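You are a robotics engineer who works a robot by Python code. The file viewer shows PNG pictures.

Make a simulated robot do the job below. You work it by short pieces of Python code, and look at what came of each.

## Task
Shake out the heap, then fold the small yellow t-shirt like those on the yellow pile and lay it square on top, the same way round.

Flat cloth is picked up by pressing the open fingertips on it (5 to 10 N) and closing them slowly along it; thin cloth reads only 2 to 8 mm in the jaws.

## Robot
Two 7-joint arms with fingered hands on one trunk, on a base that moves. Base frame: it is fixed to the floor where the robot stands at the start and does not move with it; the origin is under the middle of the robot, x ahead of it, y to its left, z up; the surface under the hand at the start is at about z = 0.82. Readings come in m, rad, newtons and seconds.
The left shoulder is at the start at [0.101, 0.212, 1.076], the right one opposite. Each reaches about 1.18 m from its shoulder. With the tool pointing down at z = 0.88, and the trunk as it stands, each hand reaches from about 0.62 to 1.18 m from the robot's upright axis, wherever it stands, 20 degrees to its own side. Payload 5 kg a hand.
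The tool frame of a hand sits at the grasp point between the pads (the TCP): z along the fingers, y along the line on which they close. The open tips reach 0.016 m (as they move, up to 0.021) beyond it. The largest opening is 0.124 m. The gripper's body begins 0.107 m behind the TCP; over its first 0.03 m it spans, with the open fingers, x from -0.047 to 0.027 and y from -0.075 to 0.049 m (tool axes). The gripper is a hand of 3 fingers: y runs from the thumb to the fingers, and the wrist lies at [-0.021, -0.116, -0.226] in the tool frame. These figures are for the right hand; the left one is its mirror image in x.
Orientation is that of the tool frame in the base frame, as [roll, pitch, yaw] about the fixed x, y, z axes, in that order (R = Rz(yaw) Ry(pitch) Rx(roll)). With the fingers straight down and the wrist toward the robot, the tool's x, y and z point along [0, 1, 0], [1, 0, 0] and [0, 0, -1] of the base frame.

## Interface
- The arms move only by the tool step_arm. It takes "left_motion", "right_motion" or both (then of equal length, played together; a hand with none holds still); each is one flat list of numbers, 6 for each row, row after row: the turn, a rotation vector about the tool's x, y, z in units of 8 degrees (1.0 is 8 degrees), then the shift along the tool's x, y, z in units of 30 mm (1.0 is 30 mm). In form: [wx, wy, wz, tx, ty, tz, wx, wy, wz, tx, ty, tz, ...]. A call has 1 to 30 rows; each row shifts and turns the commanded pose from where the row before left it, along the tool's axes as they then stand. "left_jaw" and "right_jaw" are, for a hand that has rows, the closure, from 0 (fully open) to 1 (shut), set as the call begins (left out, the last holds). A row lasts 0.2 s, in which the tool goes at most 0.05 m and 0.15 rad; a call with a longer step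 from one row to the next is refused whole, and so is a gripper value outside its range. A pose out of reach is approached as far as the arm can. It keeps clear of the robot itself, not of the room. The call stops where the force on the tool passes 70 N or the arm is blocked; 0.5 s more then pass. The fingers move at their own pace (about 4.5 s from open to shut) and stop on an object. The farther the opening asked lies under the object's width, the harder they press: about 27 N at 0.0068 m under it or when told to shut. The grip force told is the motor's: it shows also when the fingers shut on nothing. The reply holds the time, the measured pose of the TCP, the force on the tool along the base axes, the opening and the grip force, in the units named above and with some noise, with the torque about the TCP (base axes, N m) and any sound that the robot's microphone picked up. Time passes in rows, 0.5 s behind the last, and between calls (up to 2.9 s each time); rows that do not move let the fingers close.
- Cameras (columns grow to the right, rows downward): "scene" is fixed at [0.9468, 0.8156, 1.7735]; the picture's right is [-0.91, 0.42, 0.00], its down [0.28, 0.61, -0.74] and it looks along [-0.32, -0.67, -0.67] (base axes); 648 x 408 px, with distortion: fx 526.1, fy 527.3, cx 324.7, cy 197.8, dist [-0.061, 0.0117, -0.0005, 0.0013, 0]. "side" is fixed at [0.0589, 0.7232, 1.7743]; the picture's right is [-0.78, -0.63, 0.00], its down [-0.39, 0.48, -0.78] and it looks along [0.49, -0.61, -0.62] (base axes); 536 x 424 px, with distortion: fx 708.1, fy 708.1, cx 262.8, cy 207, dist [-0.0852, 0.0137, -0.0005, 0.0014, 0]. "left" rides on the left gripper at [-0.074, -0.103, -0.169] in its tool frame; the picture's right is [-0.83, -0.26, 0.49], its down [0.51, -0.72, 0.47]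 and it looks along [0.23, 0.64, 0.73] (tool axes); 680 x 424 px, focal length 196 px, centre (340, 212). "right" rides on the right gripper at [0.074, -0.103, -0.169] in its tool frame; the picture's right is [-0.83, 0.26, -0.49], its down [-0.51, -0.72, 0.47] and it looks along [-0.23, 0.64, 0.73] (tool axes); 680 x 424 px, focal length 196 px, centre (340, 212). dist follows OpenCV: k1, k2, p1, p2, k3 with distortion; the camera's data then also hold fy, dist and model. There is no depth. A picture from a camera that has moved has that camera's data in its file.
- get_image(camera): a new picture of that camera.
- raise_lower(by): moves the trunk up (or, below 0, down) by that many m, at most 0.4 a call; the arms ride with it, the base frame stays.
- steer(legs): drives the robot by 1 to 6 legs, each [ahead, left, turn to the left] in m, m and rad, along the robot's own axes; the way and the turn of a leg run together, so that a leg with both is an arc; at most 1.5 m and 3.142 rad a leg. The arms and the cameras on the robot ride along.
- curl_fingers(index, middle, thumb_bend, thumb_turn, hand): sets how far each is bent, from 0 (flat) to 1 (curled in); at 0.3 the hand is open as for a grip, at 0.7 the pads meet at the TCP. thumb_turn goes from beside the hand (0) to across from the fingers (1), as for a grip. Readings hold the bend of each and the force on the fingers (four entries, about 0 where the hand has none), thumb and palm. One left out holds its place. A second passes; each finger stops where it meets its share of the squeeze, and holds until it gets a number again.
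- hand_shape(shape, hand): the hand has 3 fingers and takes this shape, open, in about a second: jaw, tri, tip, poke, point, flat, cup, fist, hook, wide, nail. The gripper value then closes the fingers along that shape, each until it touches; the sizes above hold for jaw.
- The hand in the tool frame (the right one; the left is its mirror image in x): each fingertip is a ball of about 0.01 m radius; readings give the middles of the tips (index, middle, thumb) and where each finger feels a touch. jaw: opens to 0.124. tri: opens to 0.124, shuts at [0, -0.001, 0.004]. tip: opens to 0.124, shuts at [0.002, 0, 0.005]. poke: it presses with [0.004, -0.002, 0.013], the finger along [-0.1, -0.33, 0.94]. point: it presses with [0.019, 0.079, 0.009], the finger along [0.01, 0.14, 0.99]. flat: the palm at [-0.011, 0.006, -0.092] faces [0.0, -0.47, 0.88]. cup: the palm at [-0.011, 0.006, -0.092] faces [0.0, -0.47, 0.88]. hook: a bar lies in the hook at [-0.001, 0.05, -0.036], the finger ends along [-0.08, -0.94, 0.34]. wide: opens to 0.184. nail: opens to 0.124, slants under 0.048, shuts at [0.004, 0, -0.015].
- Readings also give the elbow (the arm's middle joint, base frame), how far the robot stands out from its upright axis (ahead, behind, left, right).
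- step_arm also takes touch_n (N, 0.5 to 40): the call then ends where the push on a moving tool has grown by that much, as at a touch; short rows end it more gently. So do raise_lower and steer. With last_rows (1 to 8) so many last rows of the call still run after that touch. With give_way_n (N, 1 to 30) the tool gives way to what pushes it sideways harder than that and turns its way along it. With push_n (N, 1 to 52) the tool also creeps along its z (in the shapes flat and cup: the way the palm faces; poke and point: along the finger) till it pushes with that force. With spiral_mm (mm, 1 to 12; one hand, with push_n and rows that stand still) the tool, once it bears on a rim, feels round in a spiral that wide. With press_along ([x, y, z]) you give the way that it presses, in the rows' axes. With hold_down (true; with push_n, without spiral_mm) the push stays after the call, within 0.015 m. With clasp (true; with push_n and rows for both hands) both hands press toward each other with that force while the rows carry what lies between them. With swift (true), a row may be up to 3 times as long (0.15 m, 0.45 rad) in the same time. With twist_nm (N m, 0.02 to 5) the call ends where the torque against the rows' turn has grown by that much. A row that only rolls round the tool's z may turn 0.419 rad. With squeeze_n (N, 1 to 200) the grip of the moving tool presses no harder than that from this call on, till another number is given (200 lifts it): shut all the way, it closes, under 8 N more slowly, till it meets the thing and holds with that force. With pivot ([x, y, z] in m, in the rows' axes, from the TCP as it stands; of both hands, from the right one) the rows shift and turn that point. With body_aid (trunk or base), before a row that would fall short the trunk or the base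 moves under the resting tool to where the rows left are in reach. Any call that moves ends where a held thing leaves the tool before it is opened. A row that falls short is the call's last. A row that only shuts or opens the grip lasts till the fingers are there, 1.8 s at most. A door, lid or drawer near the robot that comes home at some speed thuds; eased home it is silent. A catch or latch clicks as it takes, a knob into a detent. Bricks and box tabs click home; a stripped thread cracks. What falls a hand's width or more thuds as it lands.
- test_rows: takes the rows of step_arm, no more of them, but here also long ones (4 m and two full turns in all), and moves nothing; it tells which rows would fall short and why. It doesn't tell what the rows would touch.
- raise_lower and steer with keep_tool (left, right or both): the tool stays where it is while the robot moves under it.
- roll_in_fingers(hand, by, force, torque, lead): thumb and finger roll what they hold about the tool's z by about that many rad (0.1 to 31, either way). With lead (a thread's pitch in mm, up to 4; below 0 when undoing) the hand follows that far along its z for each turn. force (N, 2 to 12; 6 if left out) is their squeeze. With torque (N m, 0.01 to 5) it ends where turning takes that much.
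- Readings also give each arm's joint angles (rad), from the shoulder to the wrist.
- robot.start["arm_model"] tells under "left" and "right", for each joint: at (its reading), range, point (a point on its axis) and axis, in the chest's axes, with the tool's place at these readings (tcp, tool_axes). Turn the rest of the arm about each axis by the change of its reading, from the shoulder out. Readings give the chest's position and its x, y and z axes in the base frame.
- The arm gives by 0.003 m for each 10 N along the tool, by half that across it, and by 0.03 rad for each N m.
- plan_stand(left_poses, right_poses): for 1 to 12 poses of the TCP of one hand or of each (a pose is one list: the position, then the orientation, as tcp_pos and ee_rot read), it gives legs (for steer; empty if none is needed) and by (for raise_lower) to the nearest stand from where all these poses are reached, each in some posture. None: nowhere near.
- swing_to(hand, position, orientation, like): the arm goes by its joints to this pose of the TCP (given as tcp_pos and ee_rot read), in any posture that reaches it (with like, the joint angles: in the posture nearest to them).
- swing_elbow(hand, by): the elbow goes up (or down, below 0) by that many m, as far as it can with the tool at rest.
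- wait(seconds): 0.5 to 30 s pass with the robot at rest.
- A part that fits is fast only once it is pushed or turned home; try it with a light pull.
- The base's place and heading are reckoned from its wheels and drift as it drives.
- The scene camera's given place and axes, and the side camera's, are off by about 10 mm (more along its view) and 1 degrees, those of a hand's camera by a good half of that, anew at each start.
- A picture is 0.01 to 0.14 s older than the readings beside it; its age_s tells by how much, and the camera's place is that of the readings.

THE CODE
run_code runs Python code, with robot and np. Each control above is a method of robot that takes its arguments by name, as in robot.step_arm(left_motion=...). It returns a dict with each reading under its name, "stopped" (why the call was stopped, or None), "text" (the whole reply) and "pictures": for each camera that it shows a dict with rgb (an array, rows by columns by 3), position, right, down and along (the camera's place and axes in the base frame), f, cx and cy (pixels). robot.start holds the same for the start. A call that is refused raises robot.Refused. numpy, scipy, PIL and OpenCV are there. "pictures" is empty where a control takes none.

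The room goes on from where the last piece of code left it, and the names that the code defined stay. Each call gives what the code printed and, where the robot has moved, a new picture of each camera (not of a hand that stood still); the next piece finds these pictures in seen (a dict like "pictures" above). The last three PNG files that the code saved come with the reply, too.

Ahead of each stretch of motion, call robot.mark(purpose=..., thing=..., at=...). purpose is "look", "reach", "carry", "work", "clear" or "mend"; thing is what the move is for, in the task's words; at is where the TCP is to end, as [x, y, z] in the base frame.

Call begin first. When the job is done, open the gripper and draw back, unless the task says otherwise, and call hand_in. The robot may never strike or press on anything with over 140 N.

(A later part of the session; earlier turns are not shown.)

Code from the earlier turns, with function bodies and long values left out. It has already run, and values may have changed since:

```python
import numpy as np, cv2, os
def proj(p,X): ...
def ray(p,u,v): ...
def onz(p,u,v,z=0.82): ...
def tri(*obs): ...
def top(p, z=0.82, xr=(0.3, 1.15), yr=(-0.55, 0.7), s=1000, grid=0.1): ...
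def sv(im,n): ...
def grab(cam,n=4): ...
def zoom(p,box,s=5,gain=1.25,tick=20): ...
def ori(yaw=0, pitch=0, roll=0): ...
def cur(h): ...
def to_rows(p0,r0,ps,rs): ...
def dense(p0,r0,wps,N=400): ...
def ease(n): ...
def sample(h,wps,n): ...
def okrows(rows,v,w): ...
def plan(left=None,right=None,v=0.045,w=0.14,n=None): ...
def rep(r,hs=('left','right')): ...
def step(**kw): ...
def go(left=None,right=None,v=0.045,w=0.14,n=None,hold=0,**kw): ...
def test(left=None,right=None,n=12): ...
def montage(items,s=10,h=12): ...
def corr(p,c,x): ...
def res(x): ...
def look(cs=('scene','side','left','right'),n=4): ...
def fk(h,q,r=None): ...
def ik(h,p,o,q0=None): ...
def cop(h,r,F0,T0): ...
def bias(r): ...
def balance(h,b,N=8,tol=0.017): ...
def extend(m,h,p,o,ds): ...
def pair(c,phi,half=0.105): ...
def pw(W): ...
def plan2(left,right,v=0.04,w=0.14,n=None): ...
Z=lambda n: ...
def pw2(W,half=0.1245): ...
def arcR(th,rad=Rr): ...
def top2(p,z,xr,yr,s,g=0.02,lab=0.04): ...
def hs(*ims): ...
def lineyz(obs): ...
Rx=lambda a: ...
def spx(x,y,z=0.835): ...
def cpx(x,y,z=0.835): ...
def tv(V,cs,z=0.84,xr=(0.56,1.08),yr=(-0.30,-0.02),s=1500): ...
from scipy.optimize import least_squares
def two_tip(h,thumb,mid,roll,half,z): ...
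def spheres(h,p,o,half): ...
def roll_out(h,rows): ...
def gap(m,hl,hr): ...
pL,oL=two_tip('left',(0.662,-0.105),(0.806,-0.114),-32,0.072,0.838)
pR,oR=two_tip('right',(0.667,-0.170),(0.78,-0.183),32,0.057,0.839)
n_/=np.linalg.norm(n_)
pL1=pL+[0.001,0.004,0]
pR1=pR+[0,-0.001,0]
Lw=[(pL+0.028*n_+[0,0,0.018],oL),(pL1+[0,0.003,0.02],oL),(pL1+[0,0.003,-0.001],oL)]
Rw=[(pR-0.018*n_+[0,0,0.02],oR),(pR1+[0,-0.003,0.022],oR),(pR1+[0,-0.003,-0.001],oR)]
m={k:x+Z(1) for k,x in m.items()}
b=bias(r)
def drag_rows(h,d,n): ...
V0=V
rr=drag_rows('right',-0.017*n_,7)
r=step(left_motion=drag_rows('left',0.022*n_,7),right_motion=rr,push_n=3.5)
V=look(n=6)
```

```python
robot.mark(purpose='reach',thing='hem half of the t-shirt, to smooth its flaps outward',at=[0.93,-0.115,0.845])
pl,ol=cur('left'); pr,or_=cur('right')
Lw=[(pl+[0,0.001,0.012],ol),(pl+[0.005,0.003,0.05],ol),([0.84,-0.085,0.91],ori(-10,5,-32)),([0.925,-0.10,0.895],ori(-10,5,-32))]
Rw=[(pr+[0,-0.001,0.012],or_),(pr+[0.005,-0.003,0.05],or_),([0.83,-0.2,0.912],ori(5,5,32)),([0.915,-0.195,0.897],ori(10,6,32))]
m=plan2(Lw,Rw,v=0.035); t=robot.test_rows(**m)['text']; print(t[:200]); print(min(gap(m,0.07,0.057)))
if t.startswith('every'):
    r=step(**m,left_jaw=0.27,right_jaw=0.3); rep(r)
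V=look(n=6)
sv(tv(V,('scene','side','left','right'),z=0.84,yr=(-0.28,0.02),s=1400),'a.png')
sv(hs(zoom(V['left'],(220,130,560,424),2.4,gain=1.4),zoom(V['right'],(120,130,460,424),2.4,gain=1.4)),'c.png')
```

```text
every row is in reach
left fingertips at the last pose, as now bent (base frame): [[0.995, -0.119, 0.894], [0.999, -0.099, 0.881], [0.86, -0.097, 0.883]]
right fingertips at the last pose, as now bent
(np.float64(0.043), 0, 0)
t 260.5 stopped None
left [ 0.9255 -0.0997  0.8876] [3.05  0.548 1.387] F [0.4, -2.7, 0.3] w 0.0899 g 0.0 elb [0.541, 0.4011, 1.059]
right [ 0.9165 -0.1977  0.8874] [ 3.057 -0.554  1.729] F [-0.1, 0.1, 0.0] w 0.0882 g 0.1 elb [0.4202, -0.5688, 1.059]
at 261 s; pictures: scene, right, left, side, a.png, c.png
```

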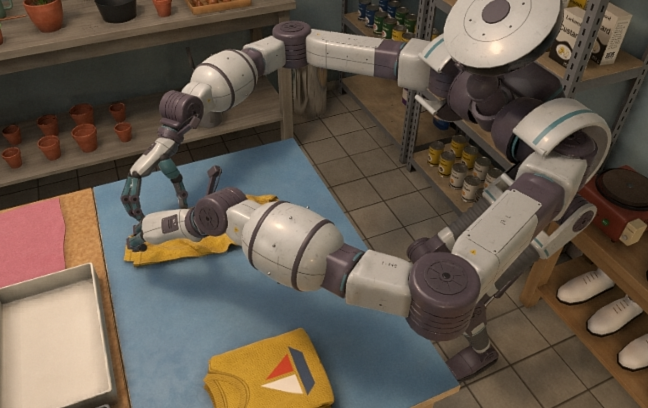

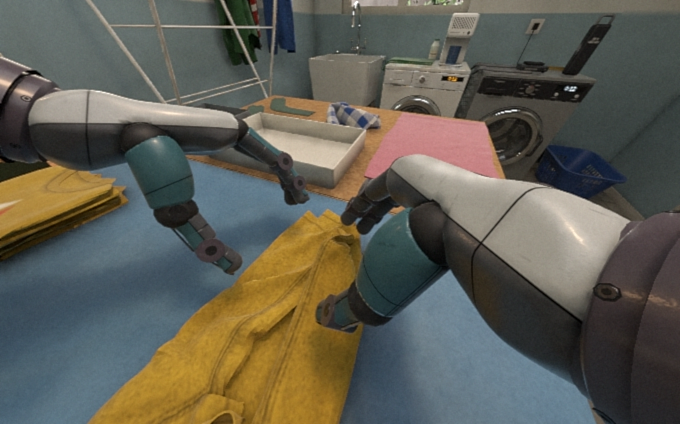

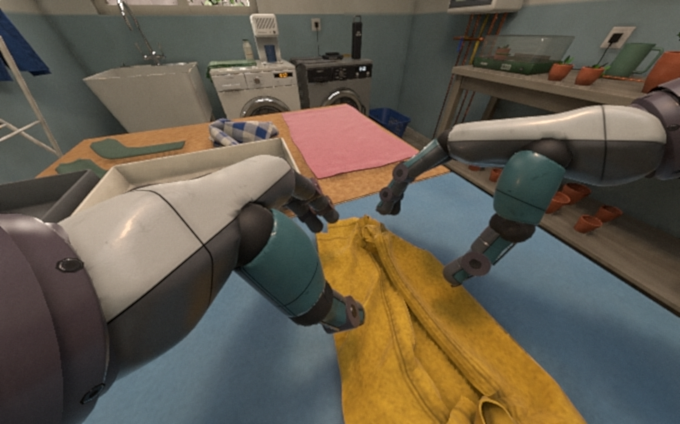

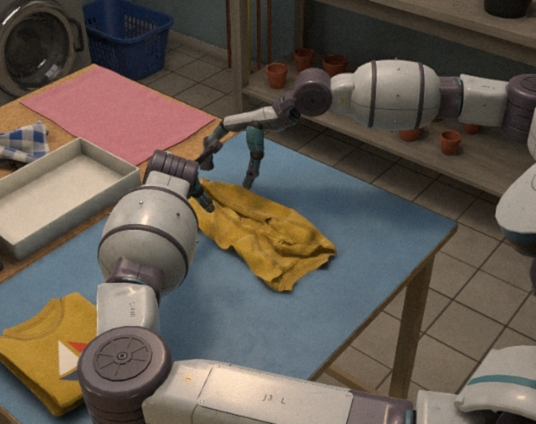

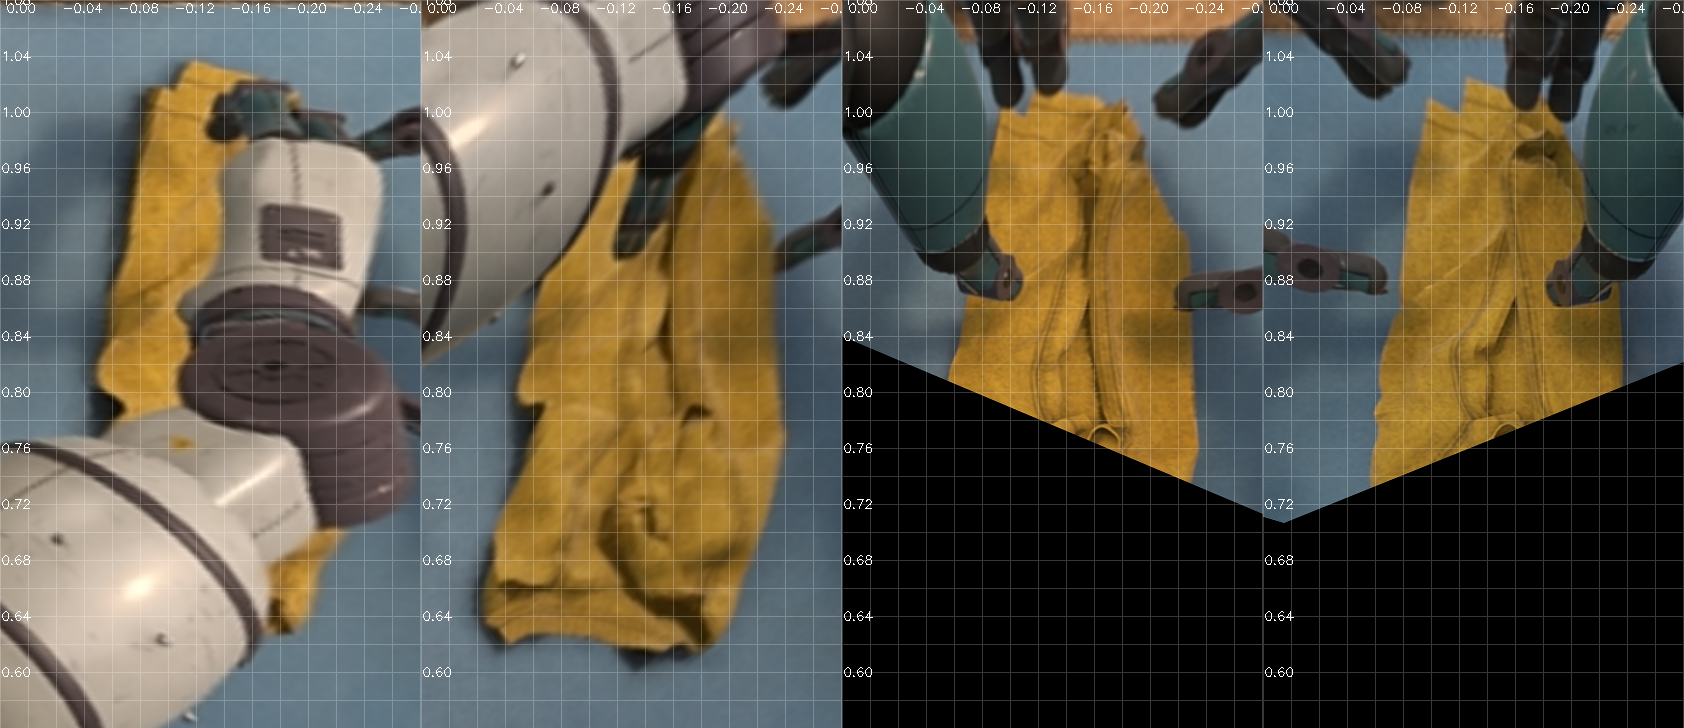

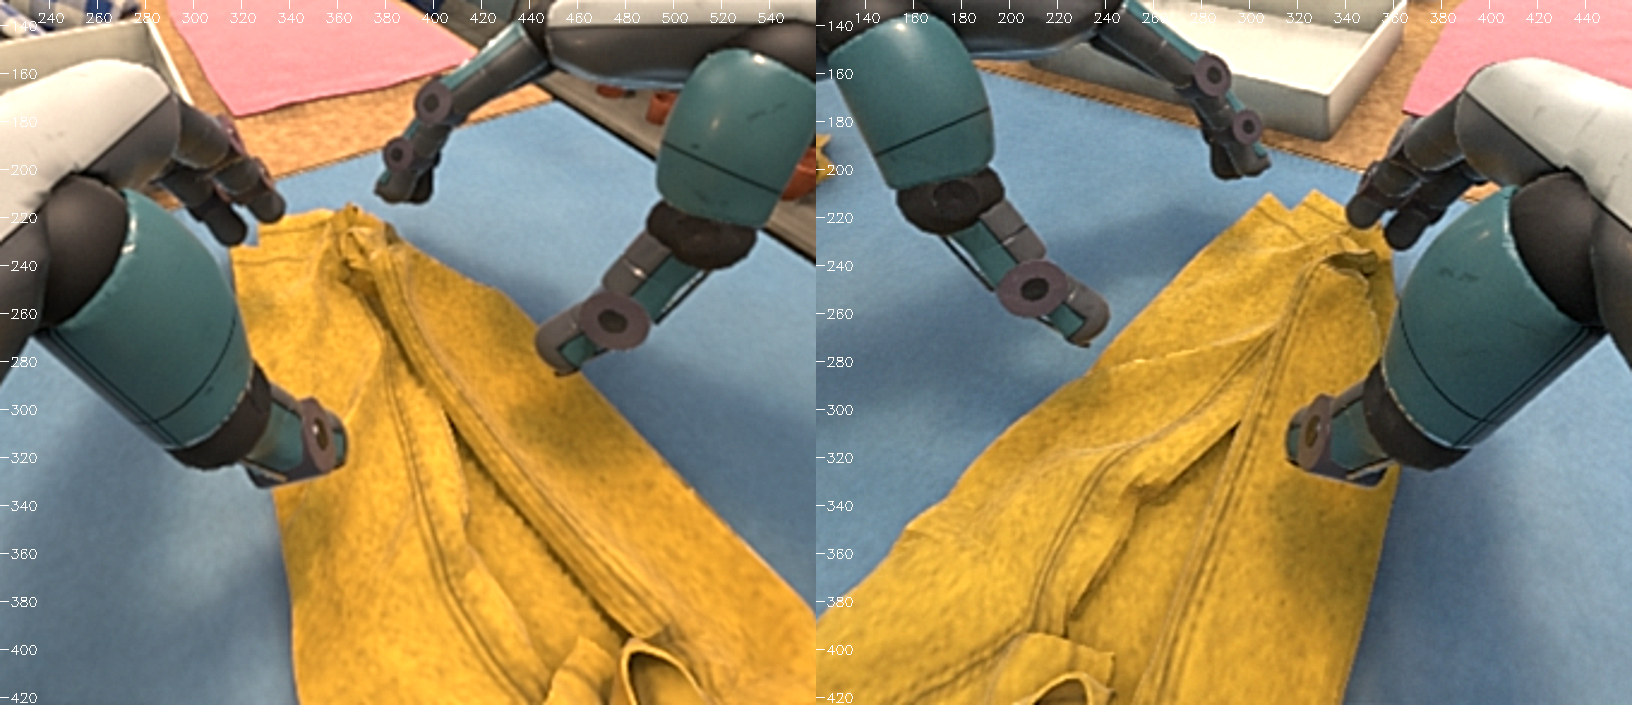

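```python
def two_tip2(h,thumb,mid,roll,half):
    s=1 if h=='right' else -1
    T=np.array([0,-half,0.0028]); M=np.array([-0.016*s,half,0.0046])
    def f(x):
        o=ori(x[3],x[4],roll); p=x[:3]
        a=p+o.apply(T); b=p+o.apply(M)
        return [*(a-thumb),b[1]-mid[1],b[2]-mid[2]]
    x=least_squares(f,[0.75,-0.1,0.85,0,0]).x; o=ori(x[3],x[4],roll)
    print(h,np.round(x,4),'mid',np.round(x[:3]+o.apply(M),3),'idx',np.round(x[:3]+o.apply([0.0085*s,half,0.004]),3))
    return x[:3],o
pL,oL=two_tip2('left',np.array([0.878,-0.117,0.839]),np.array([0.985,-0.124,0.8365]),-32,0.054)
pR,oR=two_tip2('right',np.array([0.868,-0.19,0.840]),np.array([0.955,-0.183,0.8385]),32,0.044)
pL2,oL2=two_tip2('left',np.array([0.878,-0.087,0.839]),np.array([0.985,-0.086,0.8365]),-32,0.054)
pR2,oR2=two_tip2('right',np.array([0.87,-0.208,0.840]),np.array([0.955,-0.228,0.8385]),32,0.044)
Lw=[(pL+[0,0.002,0.022],oL),(pL,oL)]; Rw=[(pR+[0,-0.002,0.022],oR),(pR,oR)]
mm=plan2(Lw+[(pL2,oL2)],Rw+[(pR2,oR2)],v=0.02); t=robot.test_rows(**mm)['text']; print(t[:150]); print(min(gap(mm,0.054,0.044)))
if t.startswith('every'):
    m=plan2(Lw,Rw,v=0.02); m={k:x+Z(1) for k,x in m.items()}; r=step(**m,right_jaw=0.44); rep(r); b=bias(r)
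    r=step(left_motion=Z(6),right_motion=Z(6),push_n=5); rep(r)
    for h in ('left','right'):
        p,o=cur(h); print(h,cop(h,r,*b[h])); print(np.round(p+o.apply(r[h+'_fingertips']),3))
V=look(n=4)
sv(hs(zoom(V['left'],(220,130,560,424),2.4,gain=1.4),zoom(V['right'],(120,130,460,424),2.4,gain=1.4)),'c.png')
```

```text
left [  0.9311  -0.1251   0.8451 -12.7974   4.6971] mid [ 0.987 -0.124  0.836] idx [ 0.982 -0.144  0.85 ]
right [ 0.9108 -0.182   0.8466 16.0515  6.5364] mid [ 0.957 -0.183  0.839] idx [ 0.951 -0.163  0.852]
left [ 0.9316 -0.0912  0.8451 -8.5961  4.6971] mid [ 0.987 -0.086  0.837] idx [ 0.984 -0.106  0.85 ]
right [ 0.9133 -0.2132  0.8466 -1.3571  6.5364] mid [ 0.957 -0.228  0.839] idx [ 0.958 -0.208  0.852]
every row is in reach
left fingertips at the last pose, as now bent (base frame): [[0.985, -0.107, 0.849], [0.988, -0.086, 0.836], [0.876, -0.087, 0.8
(np.float64(0.015), 0, 0)
t 261.8 stopped None
left [ 0.9317 -0.1251  0.8449] [3.065 0.564 1.353] F [0.7, -2.6, 0.4] w 0.0899 g 0.1 elb [0.5501, 0.3758, 1.0369]
right [ 0.9109 -0.1821  0.847 ] [ 3.022 -0.552  1.852] F [0.3, 0.2, 0.4] w 0.0519 g 10.5 elb [0.4258, -0.563, 1.0361]
t 263.5 stopped None
left [ 0.9314 -0.1288  0.8404] [3.062 0.562 1.352] F [0.0, -0.6, 6.7] w 0.0902 g 0.0 elb [0.5512, 0.3721, 1.034]
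right [ 0.9111 -0.1799  0.8461] [ 3.016 -0.55   1.853] F [1.7, -0.8, 4.1] w 0.0364 g 0.8 elb [0.4258, -0.5621, 1.0349]
left (array([-0.7,  2. ,  6.3]), array([ 0.01 ,  0.001, -0.006]))
[[ 0.984 -0.149  0.845]
 [ 0.988 -0.129  0.832]
 [ 0.876 -0.122  0.833]]
right (array([ 1.4, -1. ,  3.7]), array([-0.004,  0.016, -0.   ]))
[[ 0.936 -0.164  0.849]
 [ 0.94  -0.184  0.837]
 [ 0.882 -0.184  0.839]]
at 264 s; pictures: scene, right, left, side, c.png
```

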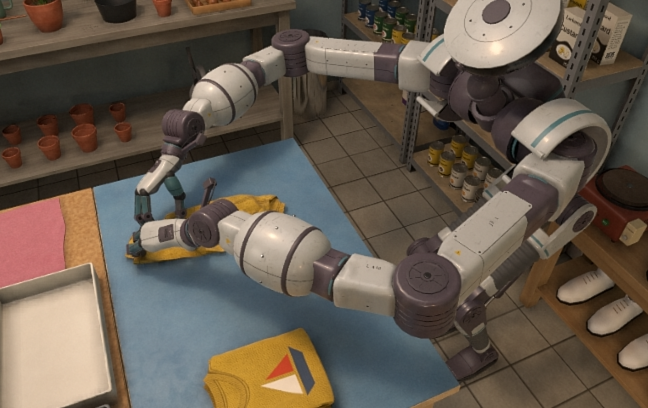

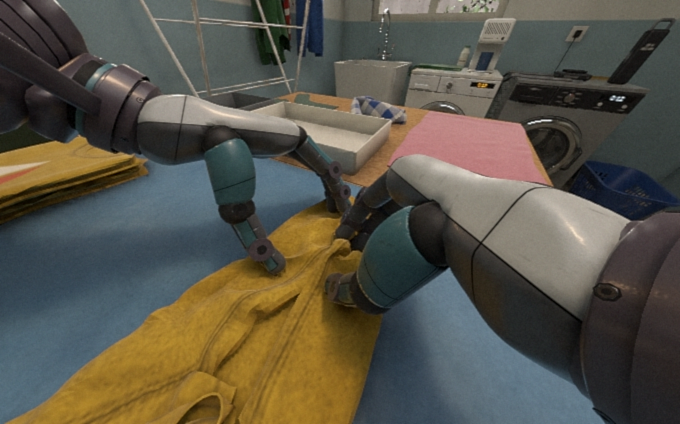

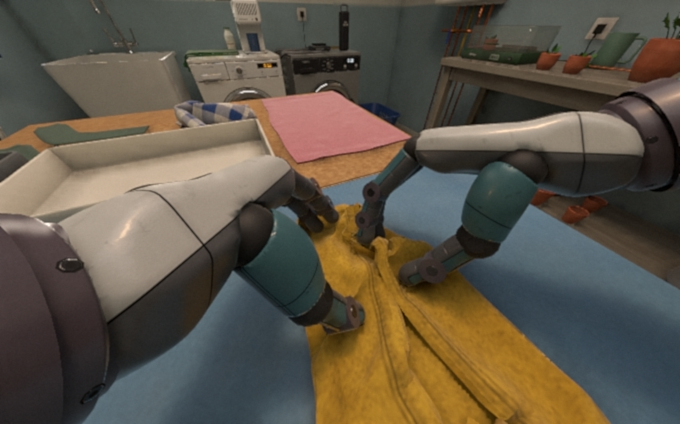

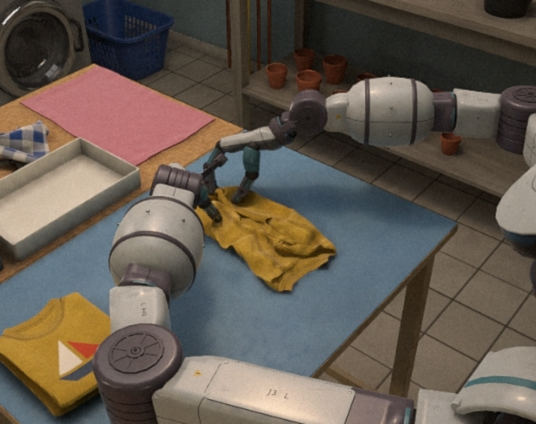

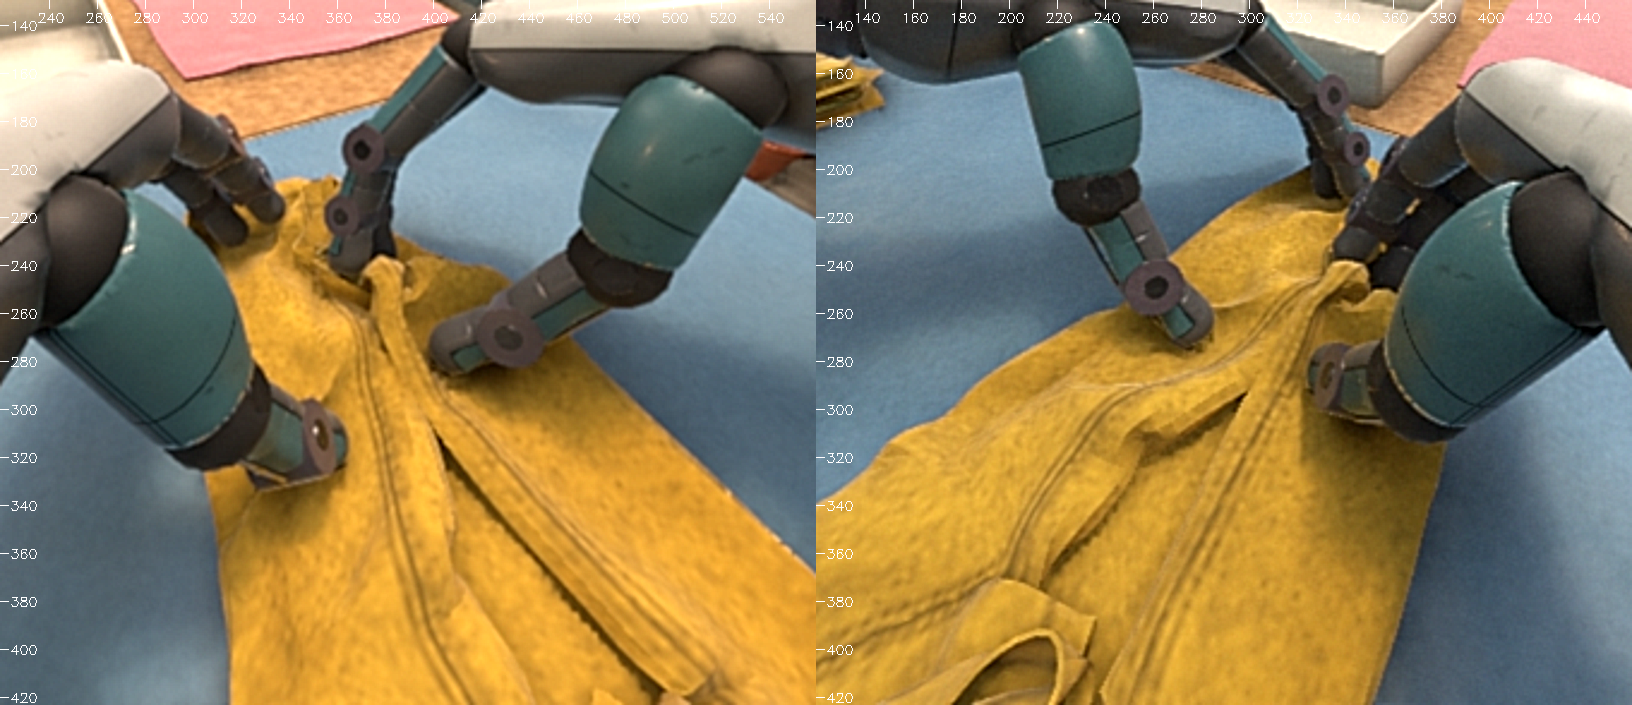

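```python
robot.mark(purpose='work',thing='smooth the flaps of the hem half outward',at=[0.932,-0.092,0.84])
pL2,oL2=two_tip2('left',np.array([0.877,-0.089,0.833]),np.array([0.985,-0.088,0.832]),-32,0.054)
pR2,oR2=two_tip2('right',np.array([0.87,-0.204,0.838]),np.array([0.975,-0.222,0.8365]),32,0.053)
pL2[2]=cur('left')[0][2]; pR2[2]=cur('right')[0][2]
m=plan2([(pL2,oL2)],[(pR2,oR2)],n=10); print(gap(m,0.054,0.053)[:4])
r=step(**m,right_jaw=0.27,push_n=3); rep(r)
for h in ('left','right'):
    p,o=cur(h); print(h,cop(h,r,*b[h])); print(np.round(p+o.apply(r[h+'_fingertips']),3))
V=look(n=4)
sv(tv(V,('scene','side','left','right'),z=0.84,yr=(-0.28,0.02),s=1400),'a.png')
sv(hs(zoom(V['left'],(220,130,560,424),2.4,gain=1.4),zoom(V['right'],(120,130,460,424),2.4,gain=1.4)),'c.png')
```

```text
left [ 0.9305 -0.0932  0.8399 -9.0926  5.6379] mid [ 0.986 -0.088  0.832] idx [ 0.983 -0.108  0.845]
right [ 0.9225 -0.2082  0.8446 -0.0382  5.4248] mid [ 0.976 -0.222  0.837] idx [ 0.976 -0.202  0.85 ]
[(np.float64(0.006), 0, 0), (np.float64(0.01), 0, 0), (np.float64(0.016), 0, 0), (np.float64(0.024), 0, 0)]
t 266.5 stopped None
left [ 0.9292 -0.0989  0.8399] [3.047 0.562 1.414] F [1.2, -7.1, 12.7] w 0.0907 g 0.0 elb [0.541, 0.3981, 1.0299]
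right [ 0.9219 -0.204   0.8418] [ 3.053 -0.565  1.572] F [1.4, 1.3, 5.7] w 0.0775 g 0.0 elb [0.4149, -0.5731, 1.049]
left (array([ 0.5, -4.5, 12.3]), array([-0.004, -0.022,  0.   ]))
[[ 0.983 -0.115  0.845]
 [ 0.986 -0.094  0.831]
 [ 0.873 -0.096  0.833]]
right (array([1.1, 1.1, 5.3]), array([ 0.005, -0.03 ,  0.   ]))
[[ 0.967 -0.197  0.845]
 [ 0.97  -0.217  0.833]
 [ 0.871 -0.198  0.837]]
at 268 s; pictures: scene, right, left, side, a.png, c.png
```

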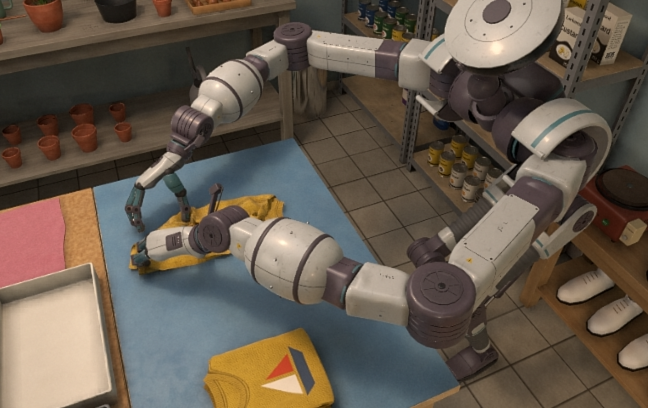

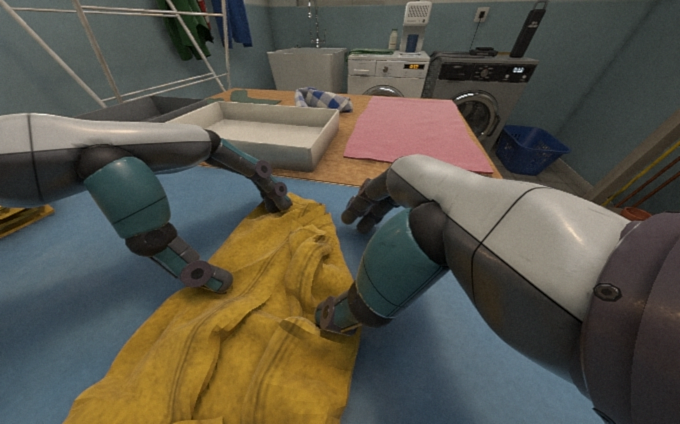

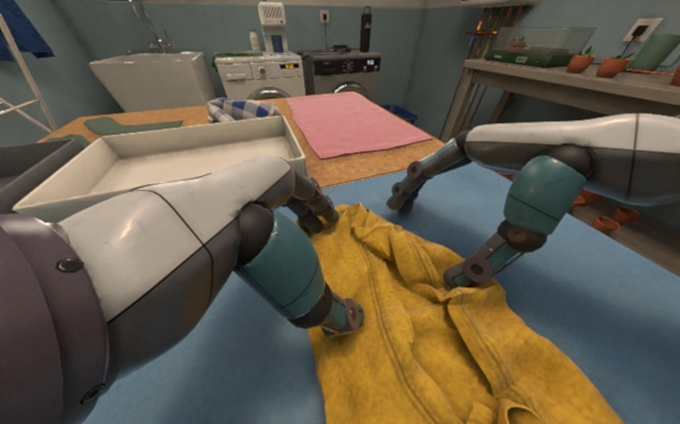

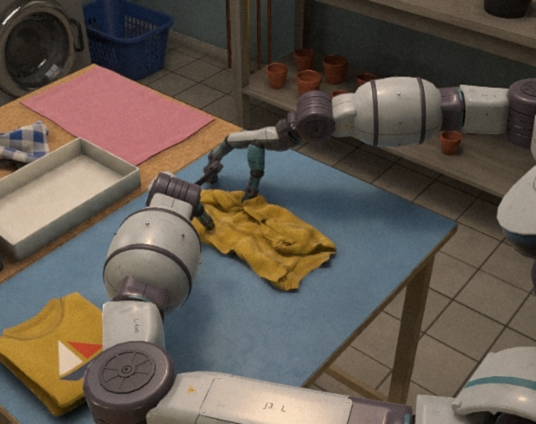

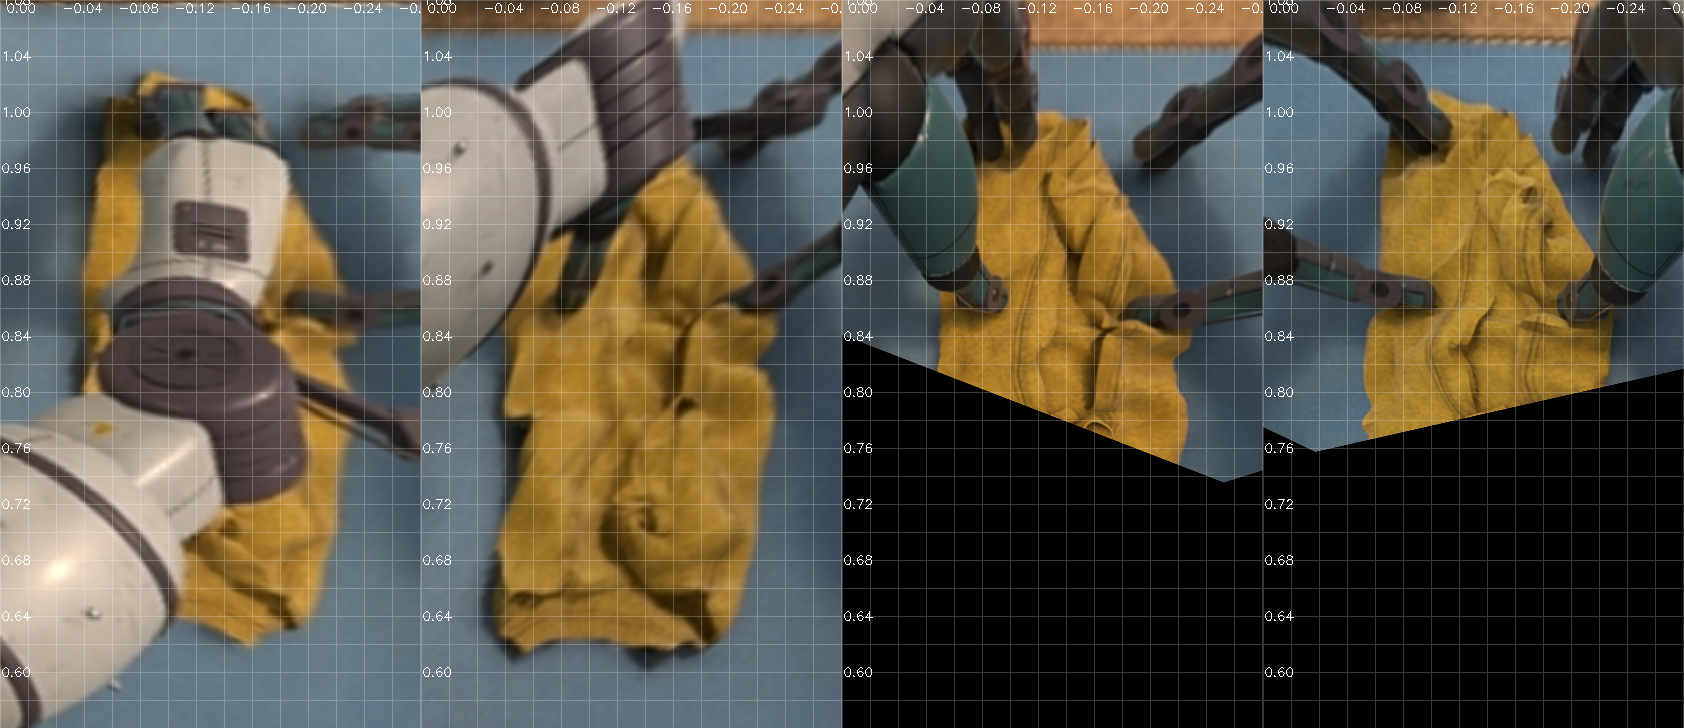

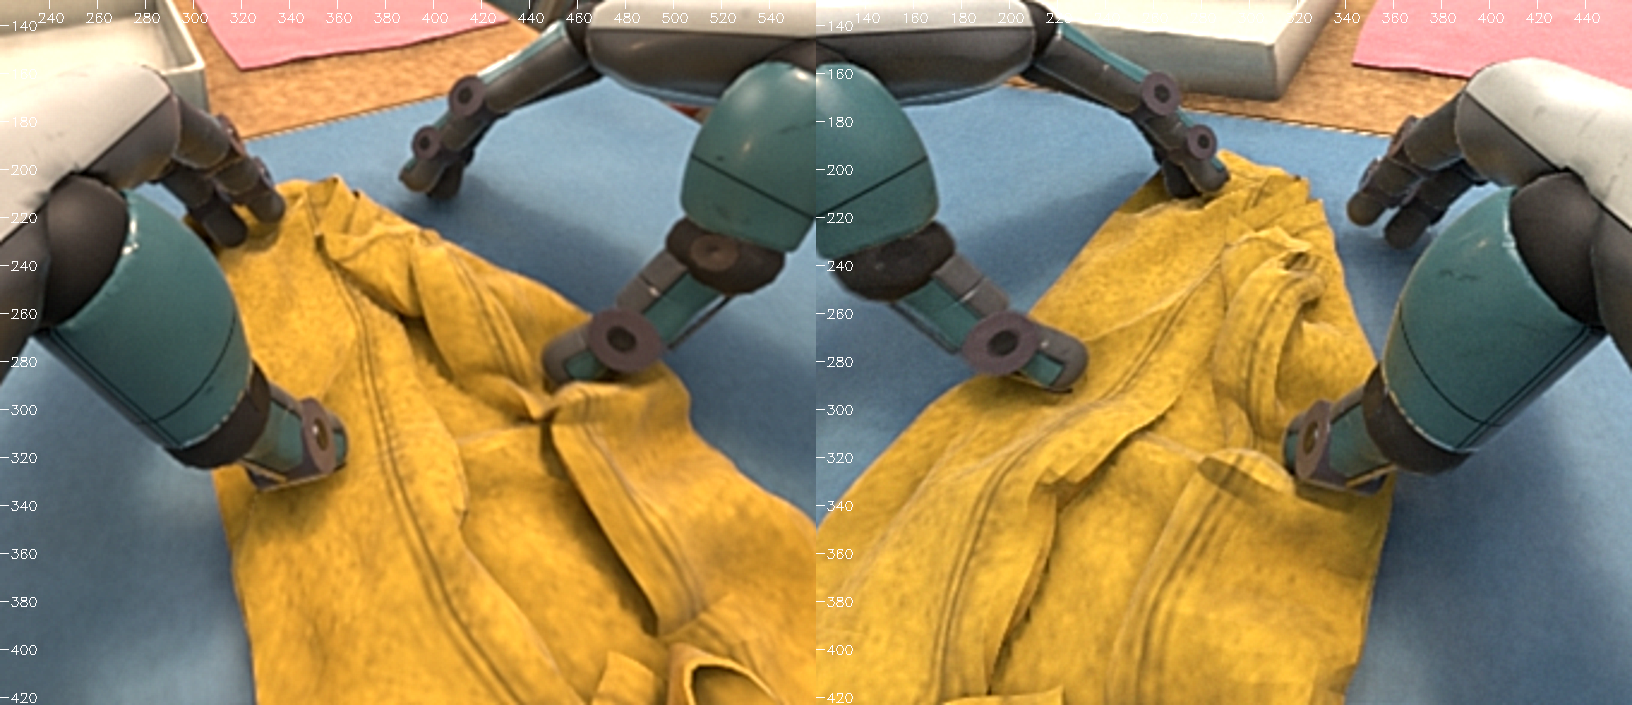

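```python
robot.mark(purpose='mend',thing='stroke the cross wrinkle out of the right flap',at=[0.955,-0.208,0.843])
rr=drag_rows('right',np.array([0.034,-0.004,0.0]),6); rr[0]=-0.1; rr[6]=-0.1
r=step(right_motion=rr,push_n=3); rep(r)
pr,or_=cur('right')
r=go(right=[(pr+[0.002,0,0.02],or_),(pr+[0.006,0.0,0.06],ori(5,3,26))],v=0.03); rep(r)
V=look(n=6)
sv(tv(V,('scene','side','left','right'),z=0.845,yr=(-0.28,0.02),s=1400),'a.png')
sv(hs(zoom(V['left'],(300,170,560,424),3.2,gain=1.4),zoom(V['right'],(140,170,400,424),3.2,gain=1.4)),'c.png')
```

```text
t 270.0 stopped None
left [ 0.9288 -0.0984  0.8403] [3.055 0.561 1.42 ] F [0.9, -6.5, 12.6] w 0.0914 g 0.0 elb [0.541, 0.3981, 1.0299]
right [ 0.9541 -0.2095  0.8443] [ 3.044 -0.565  1.559] F [-2.0, 1.7, 4.9] w 0.092 g 0.1 elb [0.4331, -0.5571, 1.046]
t 271.3 stopped None
left [ 0.9292 -0.0981  0.8399] [3.055 0.561 1.418] F [-0.1, -5.2, 13.1] w 0.0892 g 0.1 elb [0.5408, 0.3979, 1.0308]
right [ 0.9605 -0.2098  0.9023] [ 3.074 -0.453  1.669] F [-0.1, -0.1, -0.3] w 0.0925 g 0.1 elb [0.4499, -0.541, 1.0739]
at 272 s; pictures: scene, right, side, a.png, c.png
```

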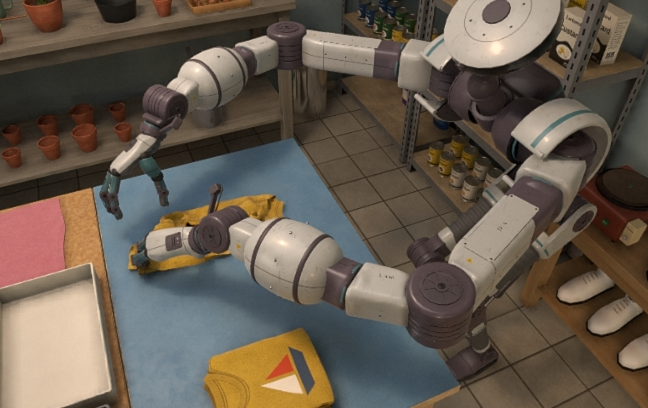

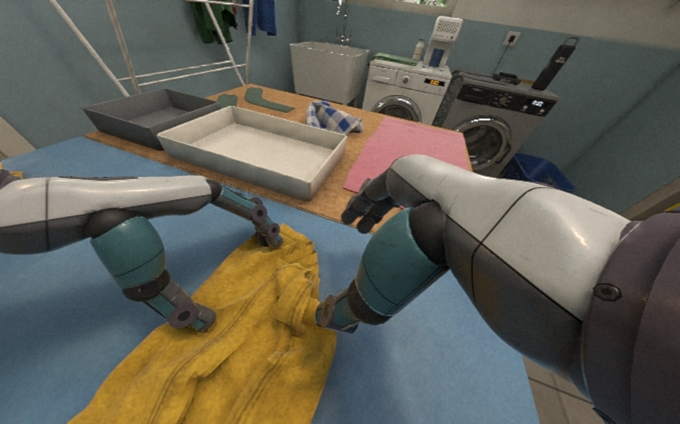

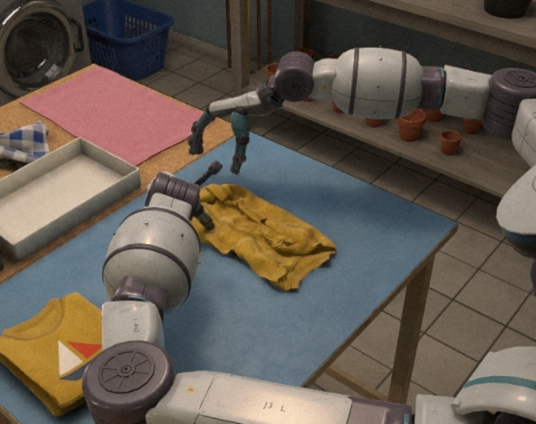

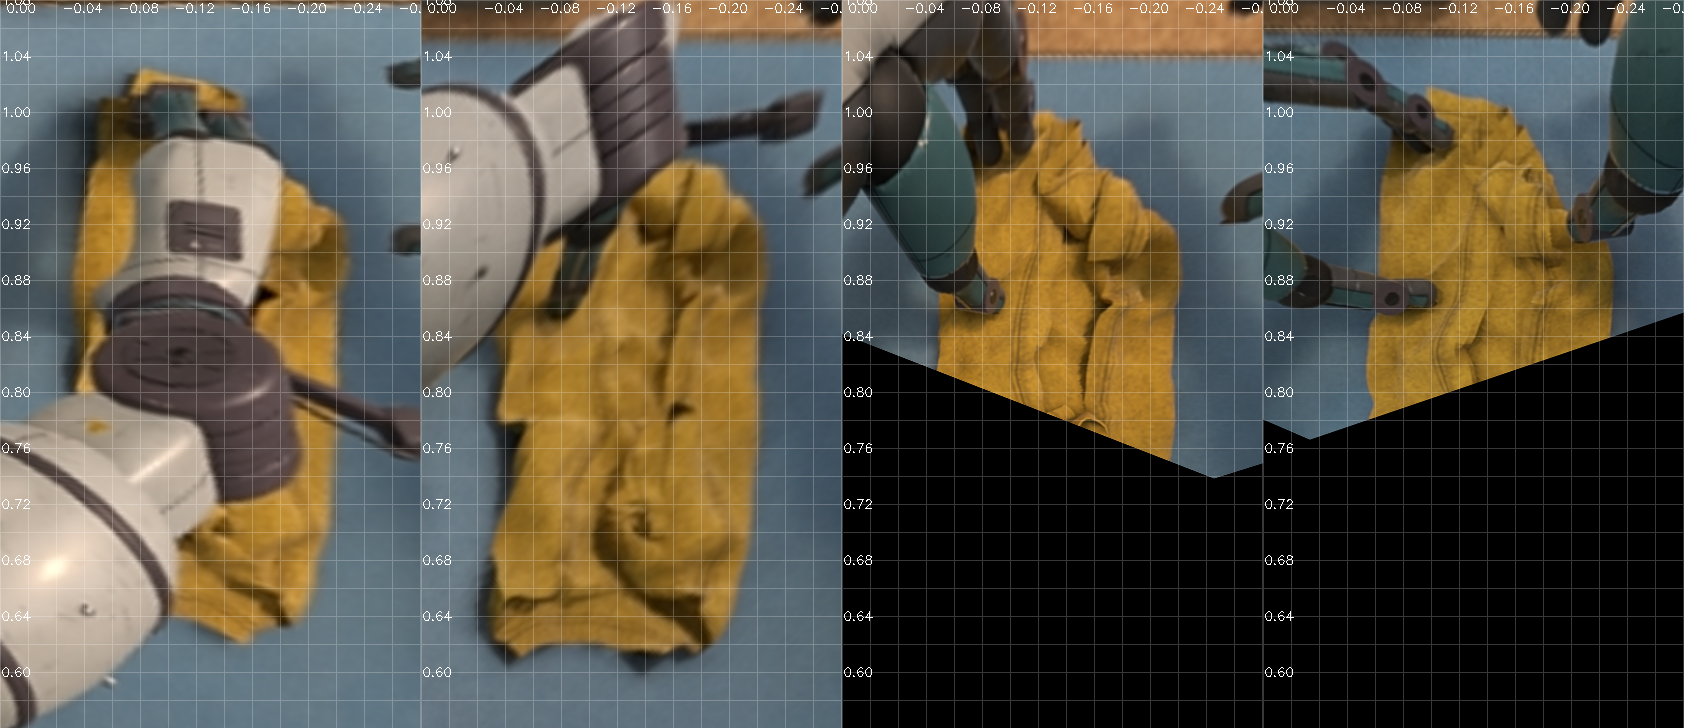

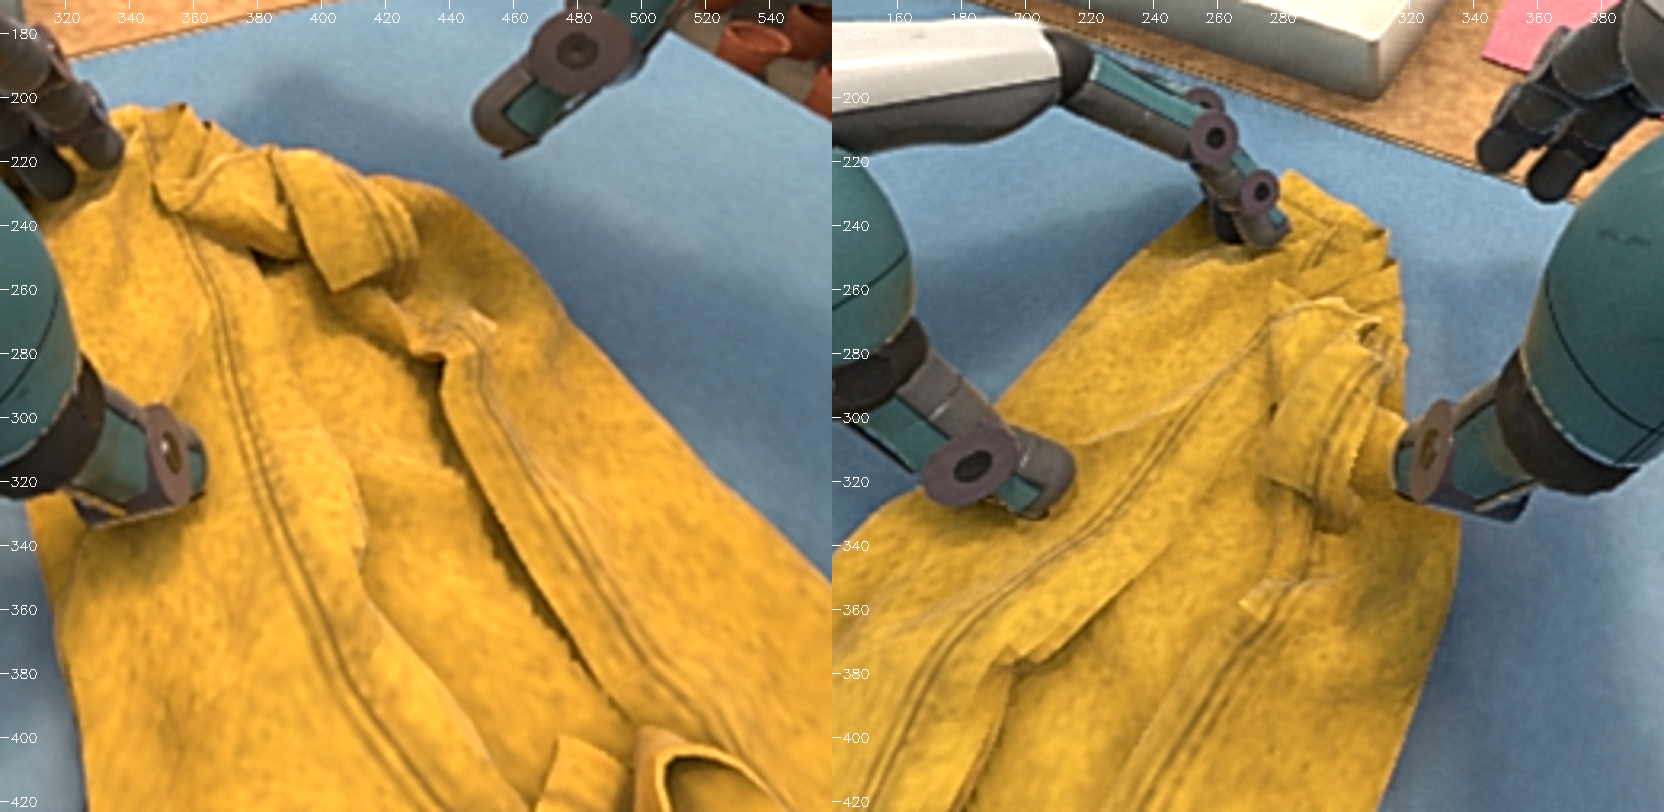

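```python
robot.mark(purpose='mend',thing='draw the bunched hem corner of the t-shirt out flat',at=[0.93,-0.195,0.85])
o=ori(-6,-9,12); Fc=np.array([-0.004,0.056,0.005])
p=np.array([0.924,-0.179,0.842])-o.apply(Fc); print(p,p+o.apply([0,-0.056,0.003]))
W=[(p+[0.01,-0.004,0.05],o),(p+[0,0,0.025],o),(p,o)]
m=plan(right=W+[(p+[0.06,-0.014,-0.004],o)],v=0.03); t=robot.test_rows(**m)['text']; print(t[:120])
m['left_motion']=[0.]*len(m['right_motion']); print(min(gap(m,0.054,0.056)))
if t.startswith('every'):
    r=go(right=W,v=0.03,hold=1); b=bias(r)
    r=step(right_motion=Z(3)+drag_rows('right',np.array([0.058,-0.014,0.0]),9),push_n=3); rep(r)
    p,o=cur('right'); print(np.round(p+o.apply(r['right_fingertips']),3))
V=look(n=6)
sv(tv(V,('scene','side','left','right'),z=0.845,yr=(-0.28,0.02),s=1400),'a.png')
sv(hs(zoom(V['left'],(300,150,560,404),3.2,gain=1.4),zoom(V['right'],(160,130,420,384),3.2,gain=1.4)),'c.png')
```

```text
[ 0.8698816  -0.17224161  0.85623107] [ 0.81428133 -0.16760974  0.86190165]
every row is in reach
right fingertips at the last pose, as now bent (base frame): [[0.984, -0.182, 0.84], [0.983, -0.20
(np.float64(0.028), 9, 9)
t 277.7 stopped None
left [ 0.9292 -0.0977  0.8403] [3.051 0.56  1.416] F [0.0, -4.1, 12.8] w 0.0905 g 0.3 elb [0.54, 0.399, 1.031]
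right [ 0.9278 -0.1857  0.849 ] [-2.99  -0.209  1.467] F [-1.1, 0.1, 2.2] w 0.0928 g 0.1 elb [0.481, -0.5039, 1.098]
[[ 0.981 -0.18   0.838]
 [ 0.983 -0.205  0.833]
 [ 0.872 -0.181  0.853]]
at 278 s; pictures: scene, right, side, a.png, c.png
```

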